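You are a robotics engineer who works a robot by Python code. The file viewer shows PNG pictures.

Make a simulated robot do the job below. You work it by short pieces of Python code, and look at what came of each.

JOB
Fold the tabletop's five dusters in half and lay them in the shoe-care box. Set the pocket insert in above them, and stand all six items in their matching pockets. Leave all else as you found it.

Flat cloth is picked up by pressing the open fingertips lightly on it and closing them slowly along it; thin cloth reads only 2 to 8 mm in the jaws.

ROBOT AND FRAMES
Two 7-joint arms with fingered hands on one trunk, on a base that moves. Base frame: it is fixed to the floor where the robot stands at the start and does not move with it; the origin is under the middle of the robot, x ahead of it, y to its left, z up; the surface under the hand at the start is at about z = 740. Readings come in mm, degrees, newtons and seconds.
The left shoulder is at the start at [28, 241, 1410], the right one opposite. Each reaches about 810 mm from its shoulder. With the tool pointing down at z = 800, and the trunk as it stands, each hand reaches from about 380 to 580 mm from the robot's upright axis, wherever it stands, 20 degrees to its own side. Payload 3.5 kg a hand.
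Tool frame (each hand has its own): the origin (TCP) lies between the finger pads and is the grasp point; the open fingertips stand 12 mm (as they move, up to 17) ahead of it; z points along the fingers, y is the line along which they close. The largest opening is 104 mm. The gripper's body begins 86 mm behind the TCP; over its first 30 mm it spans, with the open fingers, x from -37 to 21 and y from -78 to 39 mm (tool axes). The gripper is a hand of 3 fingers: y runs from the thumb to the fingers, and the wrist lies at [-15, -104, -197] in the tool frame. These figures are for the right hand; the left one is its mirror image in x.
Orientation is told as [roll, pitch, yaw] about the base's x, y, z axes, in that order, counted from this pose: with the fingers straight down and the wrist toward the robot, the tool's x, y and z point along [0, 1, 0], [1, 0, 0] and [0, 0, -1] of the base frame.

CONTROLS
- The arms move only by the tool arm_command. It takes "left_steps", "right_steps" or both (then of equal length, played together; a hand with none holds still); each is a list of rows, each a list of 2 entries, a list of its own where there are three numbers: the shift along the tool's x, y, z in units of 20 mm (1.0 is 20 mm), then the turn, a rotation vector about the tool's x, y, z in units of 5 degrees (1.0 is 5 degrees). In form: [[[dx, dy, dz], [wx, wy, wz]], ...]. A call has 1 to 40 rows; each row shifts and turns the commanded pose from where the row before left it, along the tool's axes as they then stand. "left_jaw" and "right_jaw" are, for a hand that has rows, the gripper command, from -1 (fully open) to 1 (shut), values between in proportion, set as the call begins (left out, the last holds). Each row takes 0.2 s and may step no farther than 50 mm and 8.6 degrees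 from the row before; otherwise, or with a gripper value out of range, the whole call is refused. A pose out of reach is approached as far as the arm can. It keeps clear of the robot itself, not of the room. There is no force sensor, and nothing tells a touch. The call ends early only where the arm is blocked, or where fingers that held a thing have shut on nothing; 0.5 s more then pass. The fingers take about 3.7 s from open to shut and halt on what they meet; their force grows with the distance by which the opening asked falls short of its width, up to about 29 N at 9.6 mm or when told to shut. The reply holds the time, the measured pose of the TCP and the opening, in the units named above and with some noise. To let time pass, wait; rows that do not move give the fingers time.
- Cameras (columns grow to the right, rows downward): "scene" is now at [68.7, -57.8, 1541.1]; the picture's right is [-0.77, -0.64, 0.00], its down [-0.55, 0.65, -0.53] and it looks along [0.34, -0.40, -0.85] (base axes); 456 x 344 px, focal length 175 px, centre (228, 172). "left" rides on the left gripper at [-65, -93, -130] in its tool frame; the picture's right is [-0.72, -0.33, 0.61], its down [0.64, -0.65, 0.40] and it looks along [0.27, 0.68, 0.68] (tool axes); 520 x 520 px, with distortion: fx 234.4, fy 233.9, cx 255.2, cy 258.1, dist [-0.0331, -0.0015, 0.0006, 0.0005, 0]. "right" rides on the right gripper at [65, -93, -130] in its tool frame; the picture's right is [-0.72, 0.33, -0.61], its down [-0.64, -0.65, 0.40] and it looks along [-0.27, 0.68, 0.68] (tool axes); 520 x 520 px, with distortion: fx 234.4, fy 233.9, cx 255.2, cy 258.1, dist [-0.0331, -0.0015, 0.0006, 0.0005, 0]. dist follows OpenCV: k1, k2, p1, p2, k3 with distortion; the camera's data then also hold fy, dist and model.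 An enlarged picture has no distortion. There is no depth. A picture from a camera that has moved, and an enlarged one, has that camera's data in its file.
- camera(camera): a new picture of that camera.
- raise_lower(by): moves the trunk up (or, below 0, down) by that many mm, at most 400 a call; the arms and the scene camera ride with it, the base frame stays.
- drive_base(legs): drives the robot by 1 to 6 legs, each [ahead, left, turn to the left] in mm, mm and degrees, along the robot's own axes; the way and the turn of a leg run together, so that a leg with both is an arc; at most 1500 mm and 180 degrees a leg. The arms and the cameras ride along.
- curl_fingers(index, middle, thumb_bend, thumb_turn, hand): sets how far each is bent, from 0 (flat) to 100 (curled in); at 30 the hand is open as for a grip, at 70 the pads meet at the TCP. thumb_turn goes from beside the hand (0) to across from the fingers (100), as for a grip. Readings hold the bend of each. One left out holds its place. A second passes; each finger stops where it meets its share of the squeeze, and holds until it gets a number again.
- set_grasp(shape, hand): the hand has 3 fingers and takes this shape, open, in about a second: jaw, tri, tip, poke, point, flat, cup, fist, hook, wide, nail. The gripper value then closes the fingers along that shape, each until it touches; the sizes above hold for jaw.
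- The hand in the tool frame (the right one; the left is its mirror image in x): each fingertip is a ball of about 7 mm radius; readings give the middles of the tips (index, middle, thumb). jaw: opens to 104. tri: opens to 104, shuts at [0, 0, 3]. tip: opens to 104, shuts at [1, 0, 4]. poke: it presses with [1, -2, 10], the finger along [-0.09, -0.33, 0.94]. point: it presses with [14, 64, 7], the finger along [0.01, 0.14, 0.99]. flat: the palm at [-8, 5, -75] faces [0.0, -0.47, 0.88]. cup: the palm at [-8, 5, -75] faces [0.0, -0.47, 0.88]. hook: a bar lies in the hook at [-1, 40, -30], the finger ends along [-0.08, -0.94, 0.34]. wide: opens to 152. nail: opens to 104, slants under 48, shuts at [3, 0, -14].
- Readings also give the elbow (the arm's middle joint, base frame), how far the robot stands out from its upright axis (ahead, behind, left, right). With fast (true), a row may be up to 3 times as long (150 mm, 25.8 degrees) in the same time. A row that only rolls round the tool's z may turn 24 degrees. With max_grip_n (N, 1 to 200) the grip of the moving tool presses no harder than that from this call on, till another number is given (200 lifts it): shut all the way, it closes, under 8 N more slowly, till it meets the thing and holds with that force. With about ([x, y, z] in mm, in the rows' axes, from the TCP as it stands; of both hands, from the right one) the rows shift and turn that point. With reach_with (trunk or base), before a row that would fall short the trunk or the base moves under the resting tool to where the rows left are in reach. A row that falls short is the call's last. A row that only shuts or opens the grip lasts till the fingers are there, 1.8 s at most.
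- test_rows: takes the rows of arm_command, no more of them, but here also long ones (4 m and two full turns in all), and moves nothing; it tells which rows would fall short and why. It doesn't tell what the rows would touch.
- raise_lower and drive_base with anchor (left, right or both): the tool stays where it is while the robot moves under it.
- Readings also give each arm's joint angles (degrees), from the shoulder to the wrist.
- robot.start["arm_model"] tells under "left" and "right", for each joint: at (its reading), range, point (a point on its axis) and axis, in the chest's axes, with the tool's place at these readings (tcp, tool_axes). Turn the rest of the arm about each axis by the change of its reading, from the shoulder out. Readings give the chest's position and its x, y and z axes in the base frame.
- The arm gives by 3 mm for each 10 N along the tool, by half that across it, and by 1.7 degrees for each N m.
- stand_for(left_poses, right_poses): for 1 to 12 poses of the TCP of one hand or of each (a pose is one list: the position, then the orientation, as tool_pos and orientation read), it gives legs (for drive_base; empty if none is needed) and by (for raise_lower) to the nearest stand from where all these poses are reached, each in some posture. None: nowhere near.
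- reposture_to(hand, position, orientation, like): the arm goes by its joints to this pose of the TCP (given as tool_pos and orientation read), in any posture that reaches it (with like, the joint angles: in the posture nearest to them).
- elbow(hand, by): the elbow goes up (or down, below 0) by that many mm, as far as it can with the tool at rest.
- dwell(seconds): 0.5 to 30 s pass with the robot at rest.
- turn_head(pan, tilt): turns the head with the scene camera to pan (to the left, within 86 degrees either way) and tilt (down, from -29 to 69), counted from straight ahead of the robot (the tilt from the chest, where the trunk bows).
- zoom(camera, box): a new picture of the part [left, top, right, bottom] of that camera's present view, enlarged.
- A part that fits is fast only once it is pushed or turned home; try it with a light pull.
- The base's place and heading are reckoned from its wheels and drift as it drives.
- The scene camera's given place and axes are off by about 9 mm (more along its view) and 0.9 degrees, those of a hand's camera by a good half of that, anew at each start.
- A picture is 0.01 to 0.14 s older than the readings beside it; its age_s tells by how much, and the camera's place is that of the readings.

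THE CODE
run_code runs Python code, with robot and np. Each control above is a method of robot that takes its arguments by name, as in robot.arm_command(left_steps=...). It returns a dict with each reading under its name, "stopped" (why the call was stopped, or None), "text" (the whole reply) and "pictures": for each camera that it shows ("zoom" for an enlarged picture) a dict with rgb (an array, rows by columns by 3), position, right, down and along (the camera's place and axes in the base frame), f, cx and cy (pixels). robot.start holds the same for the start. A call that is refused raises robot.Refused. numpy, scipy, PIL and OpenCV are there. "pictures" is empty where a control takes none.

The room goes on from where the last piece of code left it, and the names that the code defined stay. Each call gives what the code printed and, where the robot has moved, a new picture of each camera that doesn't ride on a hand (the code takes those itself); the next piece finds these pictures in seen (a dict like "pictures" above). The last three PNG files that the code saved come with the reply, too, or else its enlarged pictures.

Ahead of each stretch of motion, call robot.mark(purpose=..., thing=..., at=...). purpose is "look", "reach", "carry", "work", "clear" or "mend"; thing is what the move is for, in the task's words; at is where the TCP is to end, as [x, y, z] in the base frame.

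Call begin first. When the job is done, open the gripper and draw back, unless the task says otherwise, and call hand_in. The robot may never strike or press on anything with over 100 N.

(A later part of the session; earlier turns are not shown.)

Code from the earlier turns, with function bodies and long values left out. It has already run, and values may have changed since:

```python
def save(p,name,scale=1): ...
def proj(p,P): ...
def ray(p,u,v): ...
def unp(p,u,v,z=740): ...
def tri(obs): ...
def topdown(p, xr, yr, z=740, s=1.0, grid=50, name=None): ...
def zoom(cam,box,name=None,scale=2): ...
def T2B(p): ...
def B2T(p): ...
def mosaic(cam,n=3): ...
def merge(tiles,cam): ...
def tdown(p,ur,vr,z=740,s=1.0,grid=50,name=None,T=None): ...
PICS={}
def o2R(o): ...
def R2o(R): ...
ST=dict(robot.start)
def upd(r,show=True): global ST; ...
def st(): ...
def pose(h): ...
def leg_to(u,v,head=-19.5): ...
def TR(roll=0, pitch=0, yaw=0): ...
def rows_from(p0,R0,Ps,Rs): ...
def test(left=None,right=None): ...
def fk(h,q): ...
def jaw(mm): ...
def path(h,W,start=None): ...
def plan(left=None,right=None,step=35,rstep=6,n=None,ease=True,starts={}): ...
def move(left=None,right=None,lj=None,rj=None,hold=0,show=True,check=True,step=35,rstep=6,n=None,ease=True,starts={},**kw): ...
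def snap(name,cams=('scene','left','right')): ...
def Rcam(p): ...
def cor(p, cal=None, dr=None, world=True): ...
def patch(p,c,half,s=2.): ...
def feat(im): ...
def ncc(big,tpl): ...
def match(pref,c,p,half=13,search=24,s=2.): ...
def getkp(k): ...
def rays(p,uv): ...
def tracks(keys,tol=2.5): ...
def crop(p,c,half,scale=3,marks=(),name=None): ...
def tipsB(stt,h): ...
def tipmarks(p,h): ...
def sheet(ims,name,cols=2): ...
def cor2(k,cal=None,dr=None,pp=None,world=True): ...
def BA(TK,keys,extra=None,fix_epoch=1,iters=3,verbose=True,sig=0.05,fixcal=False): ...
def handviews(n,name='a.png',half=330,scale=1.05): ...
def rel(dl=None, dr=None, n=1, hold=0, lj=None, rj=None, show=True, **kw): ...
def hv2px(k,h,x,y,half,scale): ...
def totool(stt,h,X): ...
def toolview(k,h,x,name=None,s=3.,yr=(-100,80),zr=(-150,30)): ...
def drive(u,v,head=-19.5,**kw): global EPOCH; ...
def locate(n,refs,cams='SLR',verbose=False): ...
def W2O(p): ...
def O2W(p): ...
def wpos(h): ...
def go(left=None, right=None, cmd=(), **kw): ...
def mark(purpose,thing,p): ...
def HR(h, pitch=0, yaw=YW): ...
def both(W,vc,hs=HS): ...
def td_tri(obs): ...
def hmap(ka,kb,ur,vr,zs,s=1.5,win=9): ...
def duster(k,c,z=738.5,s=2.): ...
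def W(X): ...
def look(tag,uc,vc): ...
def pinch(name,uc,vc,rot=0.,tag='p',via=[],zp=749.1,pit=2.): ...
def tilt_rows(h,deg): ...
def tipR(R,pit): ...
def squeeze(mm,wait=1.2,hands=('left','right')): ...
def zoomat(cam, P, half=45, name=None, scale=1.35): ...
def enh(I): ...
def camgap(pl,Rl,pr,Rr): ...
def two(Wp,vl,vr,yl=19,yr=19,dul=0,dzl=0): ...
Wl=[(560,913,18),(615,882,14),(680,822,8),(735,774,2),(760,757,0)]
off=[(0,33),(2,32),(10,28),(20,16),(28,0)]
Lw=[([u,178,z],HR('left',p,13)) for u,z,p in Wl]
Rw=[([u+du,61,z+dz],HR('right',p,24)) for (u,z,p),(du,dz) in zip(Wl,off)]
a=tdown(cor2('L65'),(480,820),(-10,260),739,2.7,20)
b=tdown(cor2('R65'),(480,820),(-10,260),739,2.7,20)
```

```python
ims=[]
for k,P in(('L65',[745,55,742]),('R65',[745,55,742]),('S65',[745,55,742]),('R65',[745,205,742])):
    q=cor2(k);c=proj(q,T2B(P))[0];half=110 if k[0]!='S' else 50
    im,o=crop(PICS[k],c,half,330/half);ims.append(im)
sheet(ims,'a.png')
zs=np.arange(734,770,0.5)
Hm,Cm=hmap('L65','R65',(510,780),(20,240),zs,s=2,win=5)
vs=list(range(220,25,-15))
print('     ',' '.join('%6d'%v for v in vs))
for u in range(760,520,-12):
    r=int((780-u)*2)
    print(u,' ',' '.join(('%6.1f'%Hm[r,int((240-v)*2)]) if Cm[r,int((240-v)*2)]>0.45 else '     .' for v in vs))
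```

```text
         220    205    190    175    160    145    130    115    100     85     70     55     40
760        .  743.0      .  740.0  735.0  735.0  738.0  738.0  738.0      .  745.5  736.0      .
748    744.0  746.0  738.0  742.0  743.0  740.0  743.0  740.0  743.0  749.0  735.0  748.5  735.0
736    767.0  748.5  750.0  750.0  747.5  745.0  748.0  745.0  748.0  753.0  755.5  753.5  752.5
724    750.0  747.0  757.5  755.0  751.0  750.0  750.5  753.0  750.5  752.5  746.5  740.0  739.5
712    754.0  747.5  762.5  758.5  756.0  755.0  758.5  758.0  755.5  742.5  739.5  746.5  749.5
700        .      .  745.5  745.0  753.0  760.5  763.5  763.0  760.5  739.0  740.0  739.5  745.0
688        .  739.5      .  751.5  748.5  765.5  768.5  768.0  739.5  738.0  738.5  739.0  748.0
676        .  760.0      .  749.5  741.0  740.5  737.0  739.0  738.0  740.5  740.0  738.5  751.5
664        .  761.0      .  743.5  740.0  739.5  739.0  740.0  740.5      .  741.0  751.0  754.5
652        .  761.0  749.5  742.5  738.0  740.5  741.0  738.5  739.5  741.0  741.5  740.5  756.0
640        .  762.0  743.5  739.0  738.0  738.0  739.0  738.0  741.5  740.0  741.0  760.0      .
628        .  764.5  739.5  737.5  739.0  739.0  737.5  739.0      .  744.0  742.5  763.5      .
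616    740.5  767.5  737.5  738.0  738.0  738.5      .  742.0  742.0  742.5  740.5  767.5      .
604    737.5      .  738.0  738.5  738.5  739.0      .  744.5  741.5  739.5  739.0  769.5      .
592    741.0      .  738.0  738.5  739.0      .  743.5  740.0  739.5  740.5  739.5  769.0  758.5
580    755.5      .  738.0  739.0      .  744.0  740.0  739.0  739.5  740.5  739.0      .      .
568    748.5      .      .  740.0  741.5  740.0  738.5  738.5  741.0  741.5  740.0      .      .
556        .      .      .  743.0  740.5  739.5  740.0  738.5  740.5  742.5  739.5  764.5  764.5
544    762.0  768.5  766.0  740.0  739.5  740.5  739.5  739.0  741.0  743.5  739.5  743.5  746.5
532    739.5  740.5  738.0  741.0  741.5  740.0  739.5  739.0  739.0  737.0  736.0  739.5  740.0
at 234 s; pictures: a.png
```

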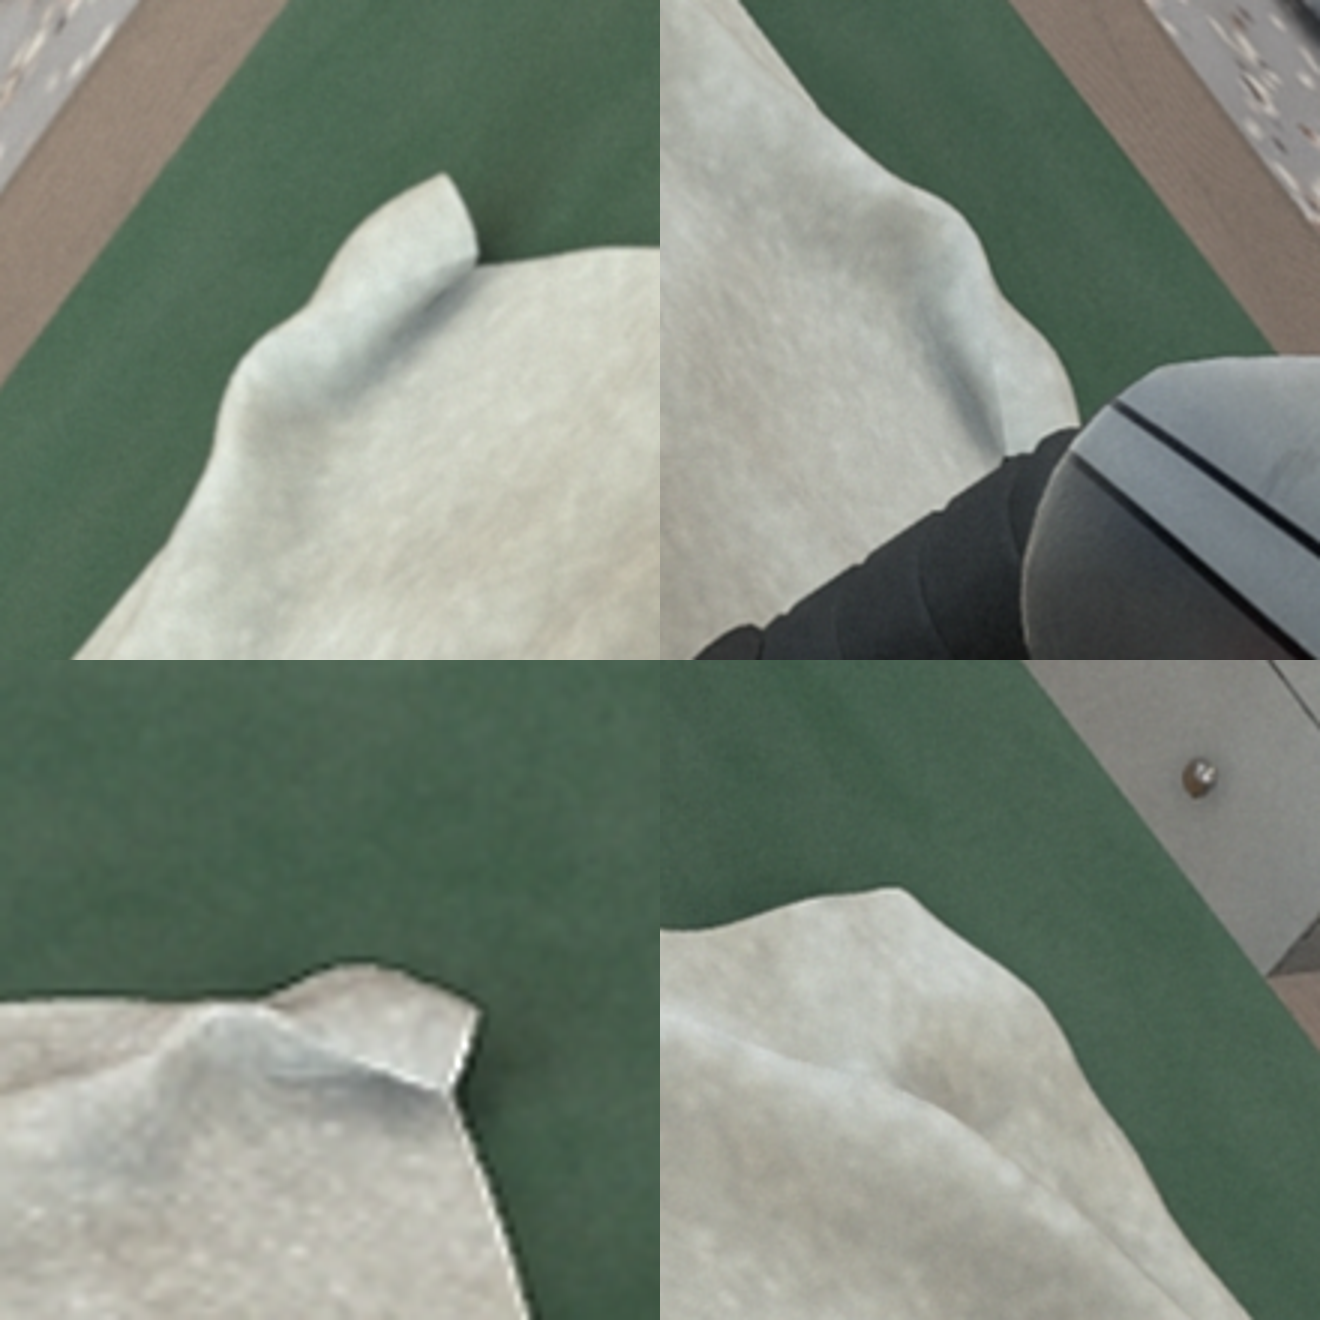

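```python
def cpx(k,P,half,scale,x,y):
    q=cor2(k);c=proj(q,T2B(P))[0]
    return (q,int(c[0]-half)+x/scale-.5,int(c[1]-half)+y/scale-.5)
P=[745,55,742]
for nm,l,s in(('tip',(443,175),(480,352)),('base',(478,265),(455,432)),('apex',(240,365),(230,345)),('edge',(355,240),(365,303))):
    X,r=tri([cpx('L65',P,110,3,*l),cpx('S65',P,50,6.6,*s)]);print(nm,B2T(X),r)
X,r=tri([cpx('R65',[745,205,742],110,3,900-660,888-660),(cor2('S65'),*proj(cor2('S65'),T2B([740,223,739]))[0])]);print('farleft',B2T(X),r)
X,r=tri([cpx('R65',[745,205,742],110,3,1040-660,995-660),(cor2('S65'),*proj(cor2('S65'),T2B([753,200,739]))[0])]);print('farleft2',B2T(X),r)
```

```text
tip [730.7  32.7 749.4] [0.4 0.4]
base [724.4  38.1 739. ] [0.1 0.1]
apex [733.5  72.5 754.8] [0.6 0.6]
edge [739.9  47.9 751.8] [2.6 2.6]
farleft [732.1 221.4 746.4] [0.6 0.6]
farleft2 [742.2 197.8 749.2] [0.3 0.3]
at 234 s; pictures: none, as the robot has not moved
```

```python
mark('reach','white duster',[644,129,770])
r=go(left=[([522,212,768],HR('left',0,12)),([580,208,785],HR('left',0,12)),([640,205,772],HR('left',0,11))],
     right=[([525,43,768],HR('right',0,12)),([586,49,785],HR('right',0,12)),([648,53,772],HR('right',0,13))],cmd=('left','right'),lj=jaw(62),rj=jaw(62),step=18,hold=1)
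print(wpos('left'),wpos('right'),ST['left_opening'],ST['right_opening'],ST['left_fingertips'],ST['right_fingertips'])
snap('66')
a=tdown(cor2('L66'),(490,790),(-10,260),739,2.7,20);b=tdown(cor2('R66'),(490,790),(-10,260),739,2.7,20)
sheet([a,b],'c.png',2)
tdown(cor2('S66'),(480,780),(-20,280),739,3.3,20,name='b.png')
```

```text
t 236.7 stopped: None | base [83.5, 53.0, -19.2] chest [161.0, 27.0, 1100.7] pitch 13.1 travel [-194.0, 560.0] out [670.0, 240.0, 420.0, 380.0]
  left uvz [649.8 193.4 772. ] ori [-0.2, 0.0, -30.9] open 60.0 bend [46.0, 46.0, 48.0, 100.0] q [56.2, 25.0, -50.1, 99.2, 25.9, -78.7, 39.1] elb [365.9 428.7 902. ]
  right uvz [657.8  42.1 774. ] ori [0.1, -0.1, -6.5] open 60.8 bend [46.0, 46.0, 47.0, 100.0] q [66.3, 18.1, -63.6, 91.6, 27.1, -77.0, 49.2] elb [ 408.8 -228.7  930. ]
   err left [-0.1  0.1  0. ]
   err right [1.  0.8 2. ]
[639.9 205.1 772. ] [649.   53.8 774. ] 60.0 60.8 [[-5.7, 38.0, 3.4], [11.2, 38.1, 5.0], [0.1, -39.0, 2.7]] [[5.9, 37.5, 4.3], [-11.2, 37.8, 3.8], [-0.3, -39.7, 2.9]]
at 237 s; pictures: scene, c.png, b.png
```

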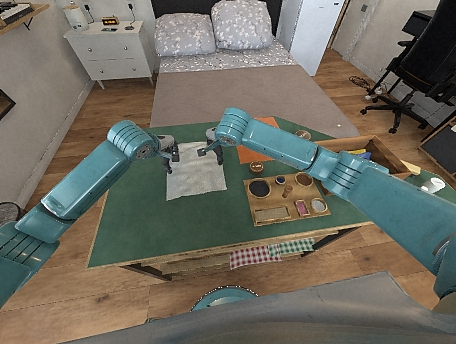

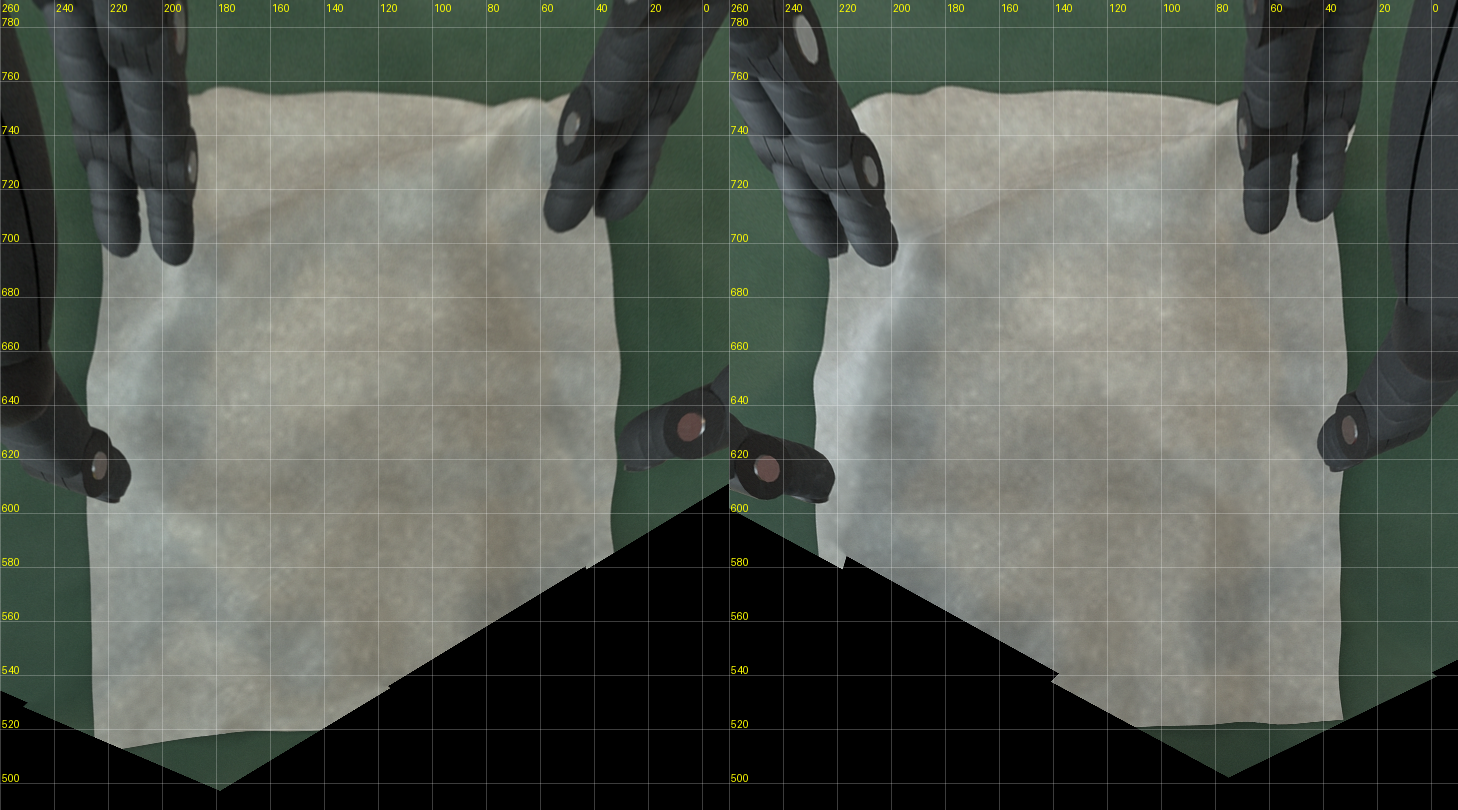

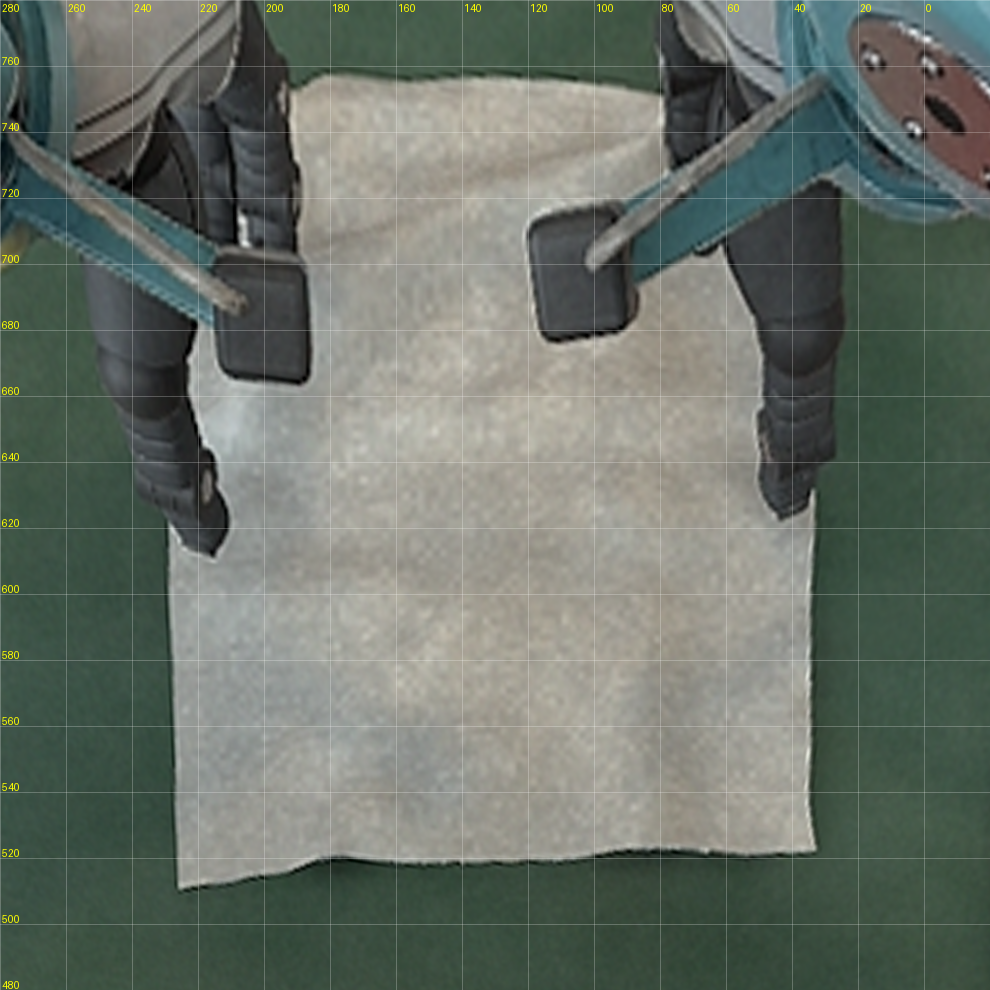

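```python
mark('work','white duster',[643,129,750])
r=go(left=[([638.5,204.5,762],tipR(HR('left',0,10),0.2)),([638.5,204.5,749.9],tipR(HR('left',0,10),0.2))],
     right=[([647,54,762],tipR(HR('right',0,14),0.2)),([647,54,749.9],tipR(HR('right',0,14),0.2))],step=10)
print(wpos('left'),wpos('right'))
squeeze(0,0)
print(wpos('left'),wpos('right'),ST['left_opening'],ST['right_opening'],ST['left_bend'],ST['right_bend'])
snap('67');handviews('67')
```

```text
t 237.9 stopped: None | base [83.5, 53.0, -19.2] chest [160.3, 27.2, 1100.6] pitch 13.1 travel [-194.0, 560.0] out [670.0, 240.0, 420.0, 380.0]
  left uvz [648.8 192.7 752.6] ori [-0.1, 0.0, -30.1] open 59.6 bend [46.0, 47.0, 48.0, 100.0] q [54.4, 24.5, -50.8, 97.4, 23.8, -76.5, 40.0] elb [360.6 425.8 895. ]
  right uvz [656.   42.5 752.4] ori [0.1, -0.3, -6.0] open 60.8 bend [46.0, 46.0, 47.0, 100.0] q [65.2, 18.4, -65.7, 90.0, 25.9, -73.5, 49.9] elb [ 403.7 -229.4  924. ]
   err left [ 0.4 -0.1  2.7]
   err right [0.2 0.3 2.5]
[638.9 204.4 752.6] [647.2  54.3 752.4]
t 241.0 stopped: None | base [83.4, 53.0, -19.1] chest [160.7, 27.1, 1100.3] pitch 13.1 travel [-194.0, 560.0] out [650.0, 240.0, 420.0, 380.0]
  left uvz [647.7 192.2 750.9] ori [-0.2, 0.3, -30.1] open 12.8 bend [68.0, 70.0, 68.0, 100.0] q [54.4, 24.5, -50.9, 97.4, 23.9, -76.6, 40.0] elb [360.6 425.8 894. ]
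  right uvz [655.3  42.8 750.3] ori [0.1, -0.1, -6.0] open 13.2 bend [74.0, 70.0, 62.0, 100.0] q [65.0, 18.4, -65.7, 89.9, 26.0, -73.4, 49.9] elb [ 403.7 -229.4  923. ]
  tips [[-5.0, 12.3, 1.7], [10.8, 8.8, 1.0], [-0.9, -2.2, -0.9]] [[5.1, -7.3, 0.0], [-10.9, 9.7, -0.2], [-3.1, -7.2, -1.9]]
[637.8 203.9 750.9] [646.5  54.5 750.3] 12.8 13.2 [68.0, 70.0, 68.0, 100.0] [74.0, 70.0, 62.0, 100.0]
at 241 s; pictures: scene, a.png
```

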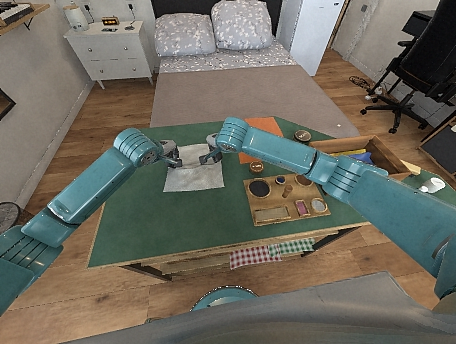

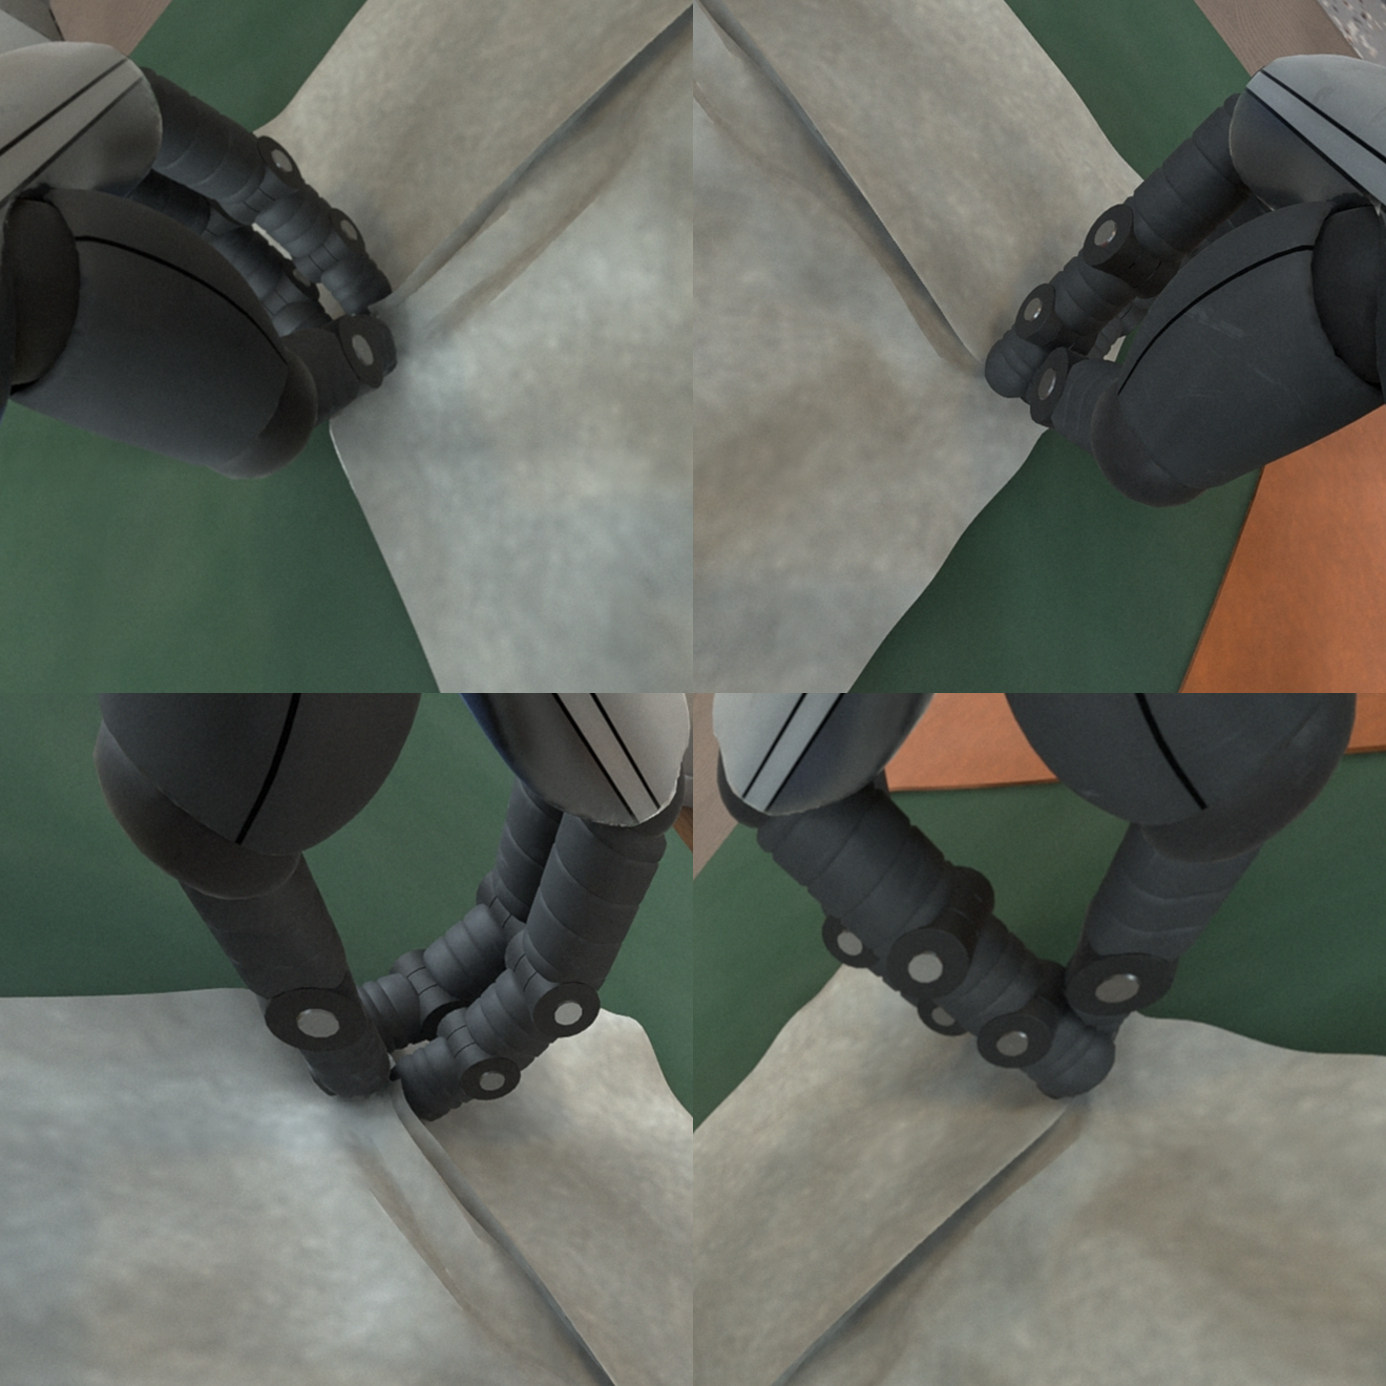

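```python
a=tdown(cor2('L67'),(520,770),(0,260),739,2.8,20);b=tdown(cor2('R67'),(520,770),(0,260),739,2.8,20)
sheet([a,b],'c.png',2)
tdown(cor2('S67'),(480,780),(-20,280),739,3.3,20,name='b.png')
print([k for k in PICS])
handviews('23','a.png') if 'L23' in PICS else None
```

```text
['R0', 'L0', 'S0', 'S1', 'L1', 'R1', 'S2', 'L2', 'R2', 'S3', 'L3', 'R3', 'L4', 'R4', 'L5', 'R5', 'S5', 'S6', 'L6', 'R6', 'S7', 'L7', 'R7', 'S8', 'L8', 'R8', 'L9a', 'R9a', 'S9', 'L9', 'R9', 'S10', 'L10', 'R10', 'S11', 'L11', 'R11', 'S12', 'L12', 'R12', 'L13', 'R13', 'L14', 'R14', 'L15', 'R15', 'S16', 'L16', 'R16', 'S17', 'L17', 'R17', 'L18', 'R18', 'L19', 'R19', 'S20', 'L20', 'R20', 'S21', 'L21', 'R21', 'S22', 'L22', 'R22', 'S23', 'L23', 'R23', 'S24', 'L24', 'R24', 'S25', 'L25', 'R25', 'S26', 'L26', 'R26', 'S27', 'L27', 'R27', 'S28', 'L28', 'R28', 'S29', 'L29', 'R29', 'L30', 'R30', 'L31', 'R31', 'S32', 'L32', 'R32', 'S33', 'L33', 'R33', 'S34', 'L34', 'R34', 'S35', 'L35', 'R35', 'S36', 'L36', 'R36', 'S37', 'L37', 'R37', 'S38', 'L38', 'R38', 'S39', 'L39', 'R39', 'S40', 'L40', 'R40', 'S41', 'L41', 'R41', 'S42', 'L42', 'R42', 'S43', 'L43', 'R43', 'S44', 'L44', 'R44', 'L45', 'R45', 'S46', 'L46', 'R46', 'S47', 'L47', 'R47', 'S48', 'L48', 'R48', 'S49', 'L49', 'R49', 'S50', 'L50', 'R50', 'S51', 'L51', 'R51', 'S52', 'L52', 'R52', 'S53', 'L53', 'R53', 'S54', 'L54', 'R54', 'S55', 'L55', 'R55', 'S56', 'L56', 'R56', 'S57', 'L57', 'R57', 'S58', 'L58', 'R58', 'S59', 'L59', 'R59', 'S60', 'L60', 'R60', 'S61', 'L61', 'R61', 'S62', 'L62', 'R62', 'S63', 'L63', 'R63', 'S64', 'L64', 'R64', 'S65', 'L65', 'R65', 'S66', 'L66', 'R66', 'S67', 'L67', 'R67']
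at 241 s; pictures: c.png, b.png, a.png
```

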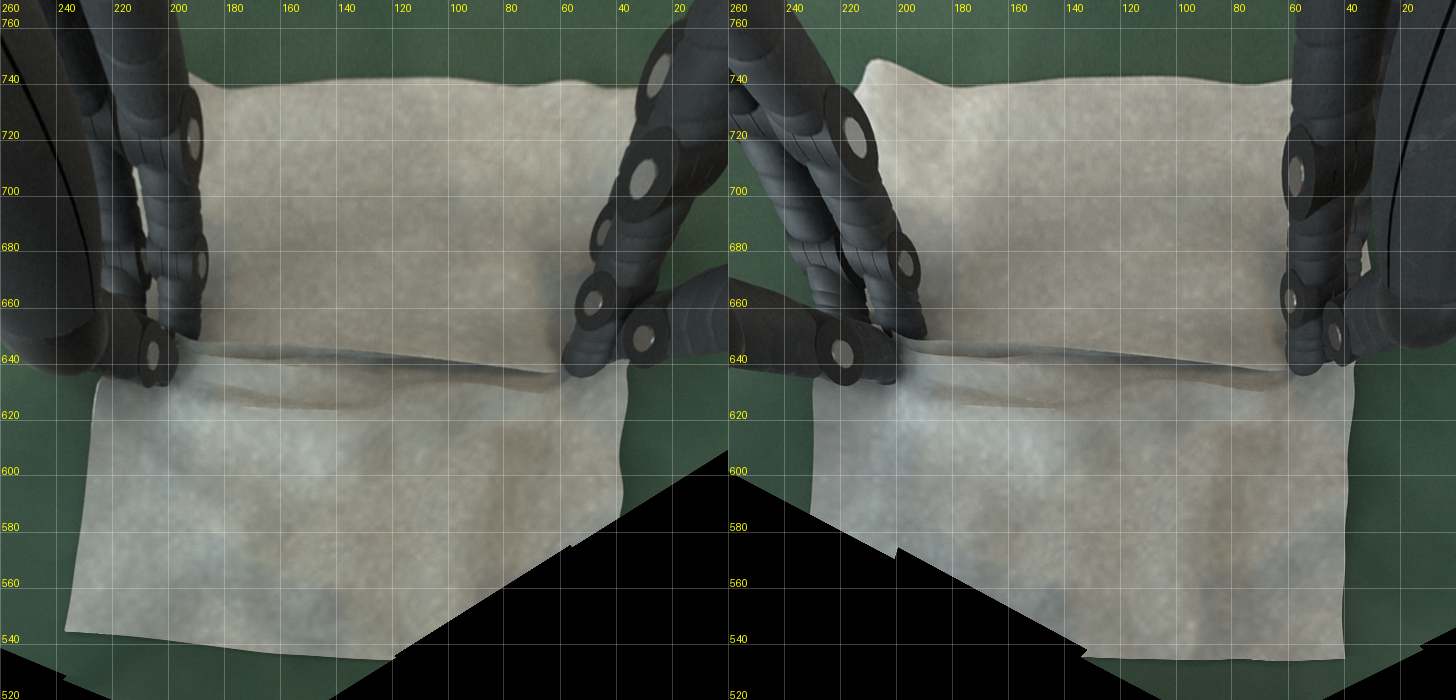

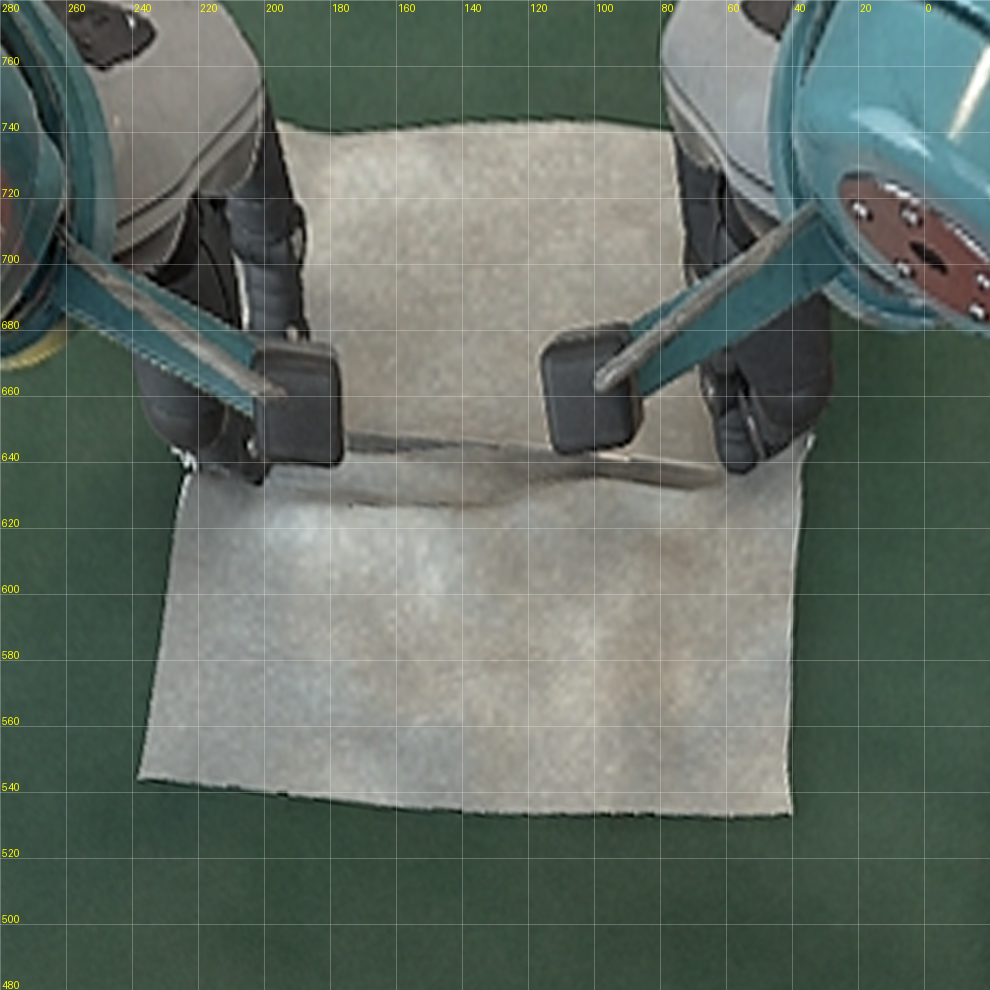

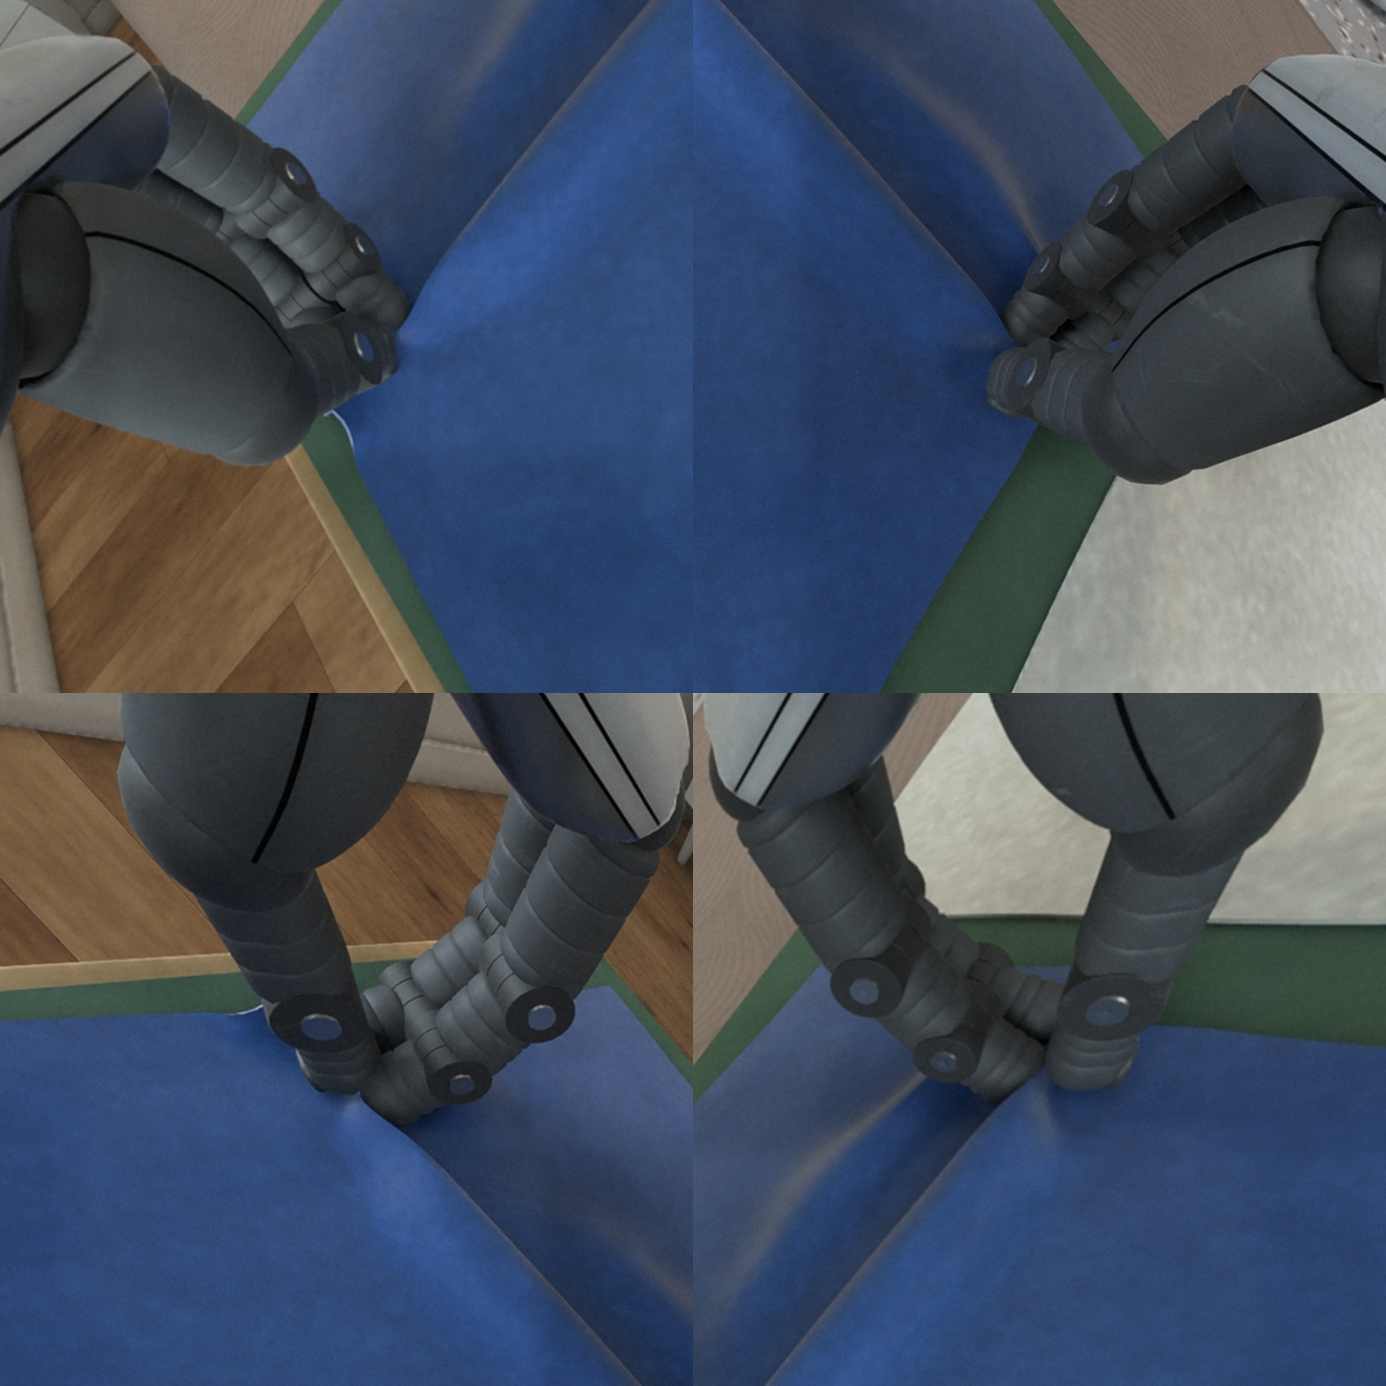

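```python
mark('work','white duster',[645,129,900])
r=go(left=[([639,204.5,775],HR('left',0,10))],right=[([645,54,775],HR('right',0,14))],cmd=('left','right'),step=7)
print(ST['left_opening'],ST['right_opening'],ST['left_fingertips'],ST['right_fingertips'])
snap('68',('left','right'));handviews('68')
```

```text
t 243.0 stopped: None | base [83.5, 53.0, -19.1] chest [161.3, 26.9, 1100.3] pitch 13.2 travel [-194.0, 560.0] out [640.0, 240.0, 420.0, 380.0]
  left uvz [648.8 193.3 774.5] ori [-0.1, -0.1, -30.1] open 3.6 bend [68.0, 71.0, 71.0, 100.0] q [56.8, 25.3, -50.8, 99.9, 25.7, -79.5, 40.7] elb [367.4 430.3 904. ]
  right uvz [653.6  42.4 774.9] ori [0.1, -0.1, -6.0] open 1.2 bend [74.0, 70.0, 67.0, 100.0] q [66.7, 18.8, -64.4, 92.9, 27.6, -77.2, 49.8] elb [ 408.8 -231.8  931. ]
   err left [-0.1  0.4 -0.5]
   err right [-0.2  0.1 -0.1]
3.6 1.2 [[-13.1, 9.8, 3.2], [9.6, 5.2, 3.2], [-4.5, -0.5, 0.1]] [[4.8, -9.4, 0.1], [-10.0, 6.7, 2.6], [-3.3, -3.6, -1.9]]
at 243 s; pictures: scene, a.png
```

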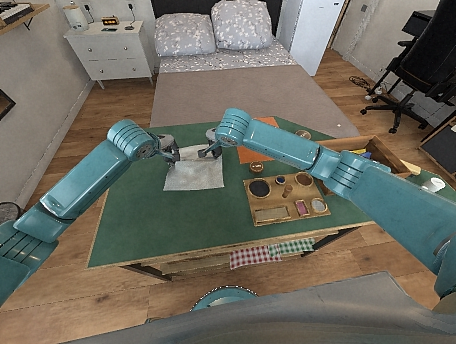

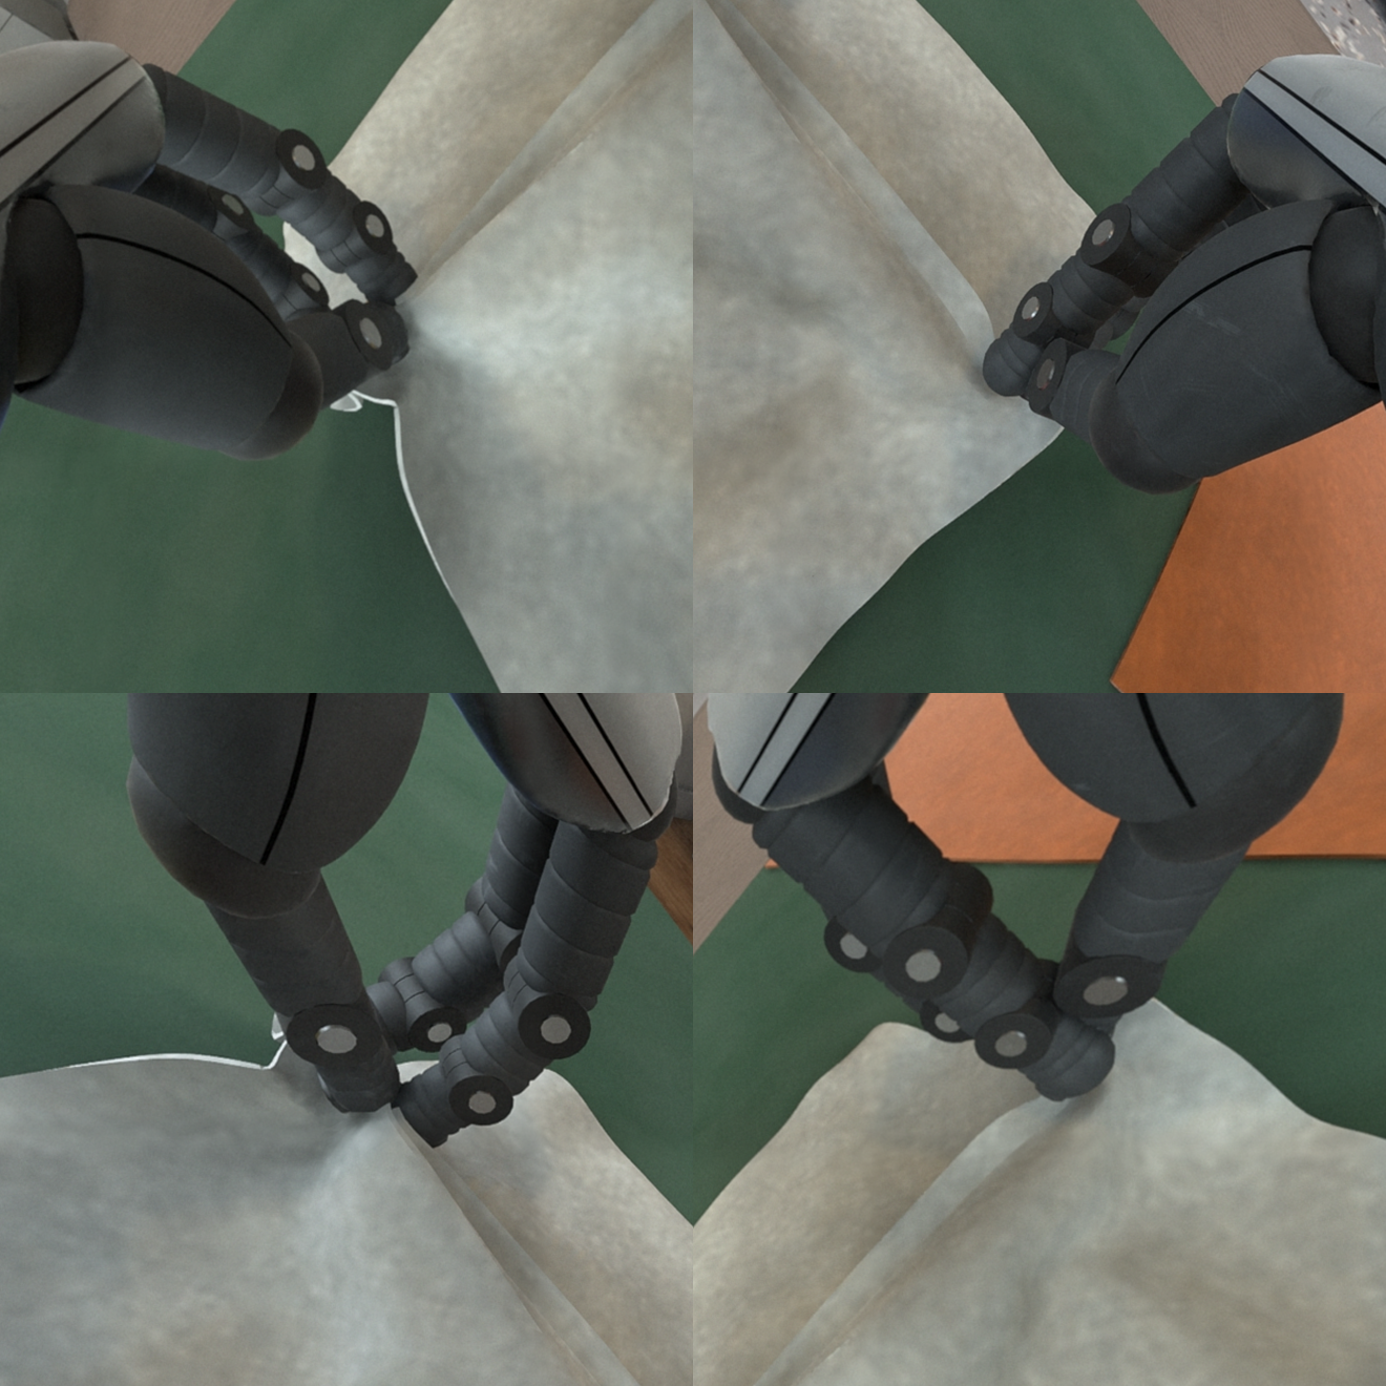

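```python
r=go(left=[([643,203.5,830],HR('left',0,11)),([652,203.5,902],HR('left',0,12))],right=[([645,54.5,830],HR('right',0,13)),([652,54.5,902],HR('right',0,12))],cmd=('left','right'),step=18,hold=2)
print(ST['left_opening'],ST['right_opening'],ST['left_fingertips'],ST['right_fingertips'])
snap('69');handviews('69',half=480,scale=0.72)
q=cor2('S69');c=proj(q,T2B([652,129,840]))[0]
im,o=crop(PICS['S69'],c,180,2.8);im.save('b.png');print(o)
```

```text
t 245.7 stopped: None | base [83.5, 53.0, -19.2] chest [161.4, 26.9, 1099.8] pitch 13.2 travel [-194.0, 560.0] out [650.0, 240.0, 410.0, 370.0]
  left uvz [661.5 191.6 902.1] ori [-0.2, 0.3, -32.1] open 3.6 bend [68.0, 71.0, 71.0, 100.0] q [70.7, 22.4, -44.3, 101.2, 36.8, -94.7, 36.3] elb [412.9 418.8 959. ]
  right uvz [659.6  42.6 901.3] ori [0.2, -0.2, -7.6] open 0.8 bend [74.0, 70.0, 67.0, 100.0] q [78.8, 16.6, -57.4, 96.6, 37.0, -92.5, 48.9] elb [ 440.6 -222.7  987. ]
   err left [-0.4 -0.1  0.1]
   err right [-1.2 -0.1 -0.7]
3.6 0.8 [[-13.4, 8.7, 3.3], [9.6, 5.2, 3.2], [-4.5, -0.5, 0.1]] [[4.8, -9.4, 0.1], [-10.0, 6.7, 2.6], [-3.8, -3.0, -0.6]]
(533, 350)
at 247 s; pictures: scene, a.png, b.png
```

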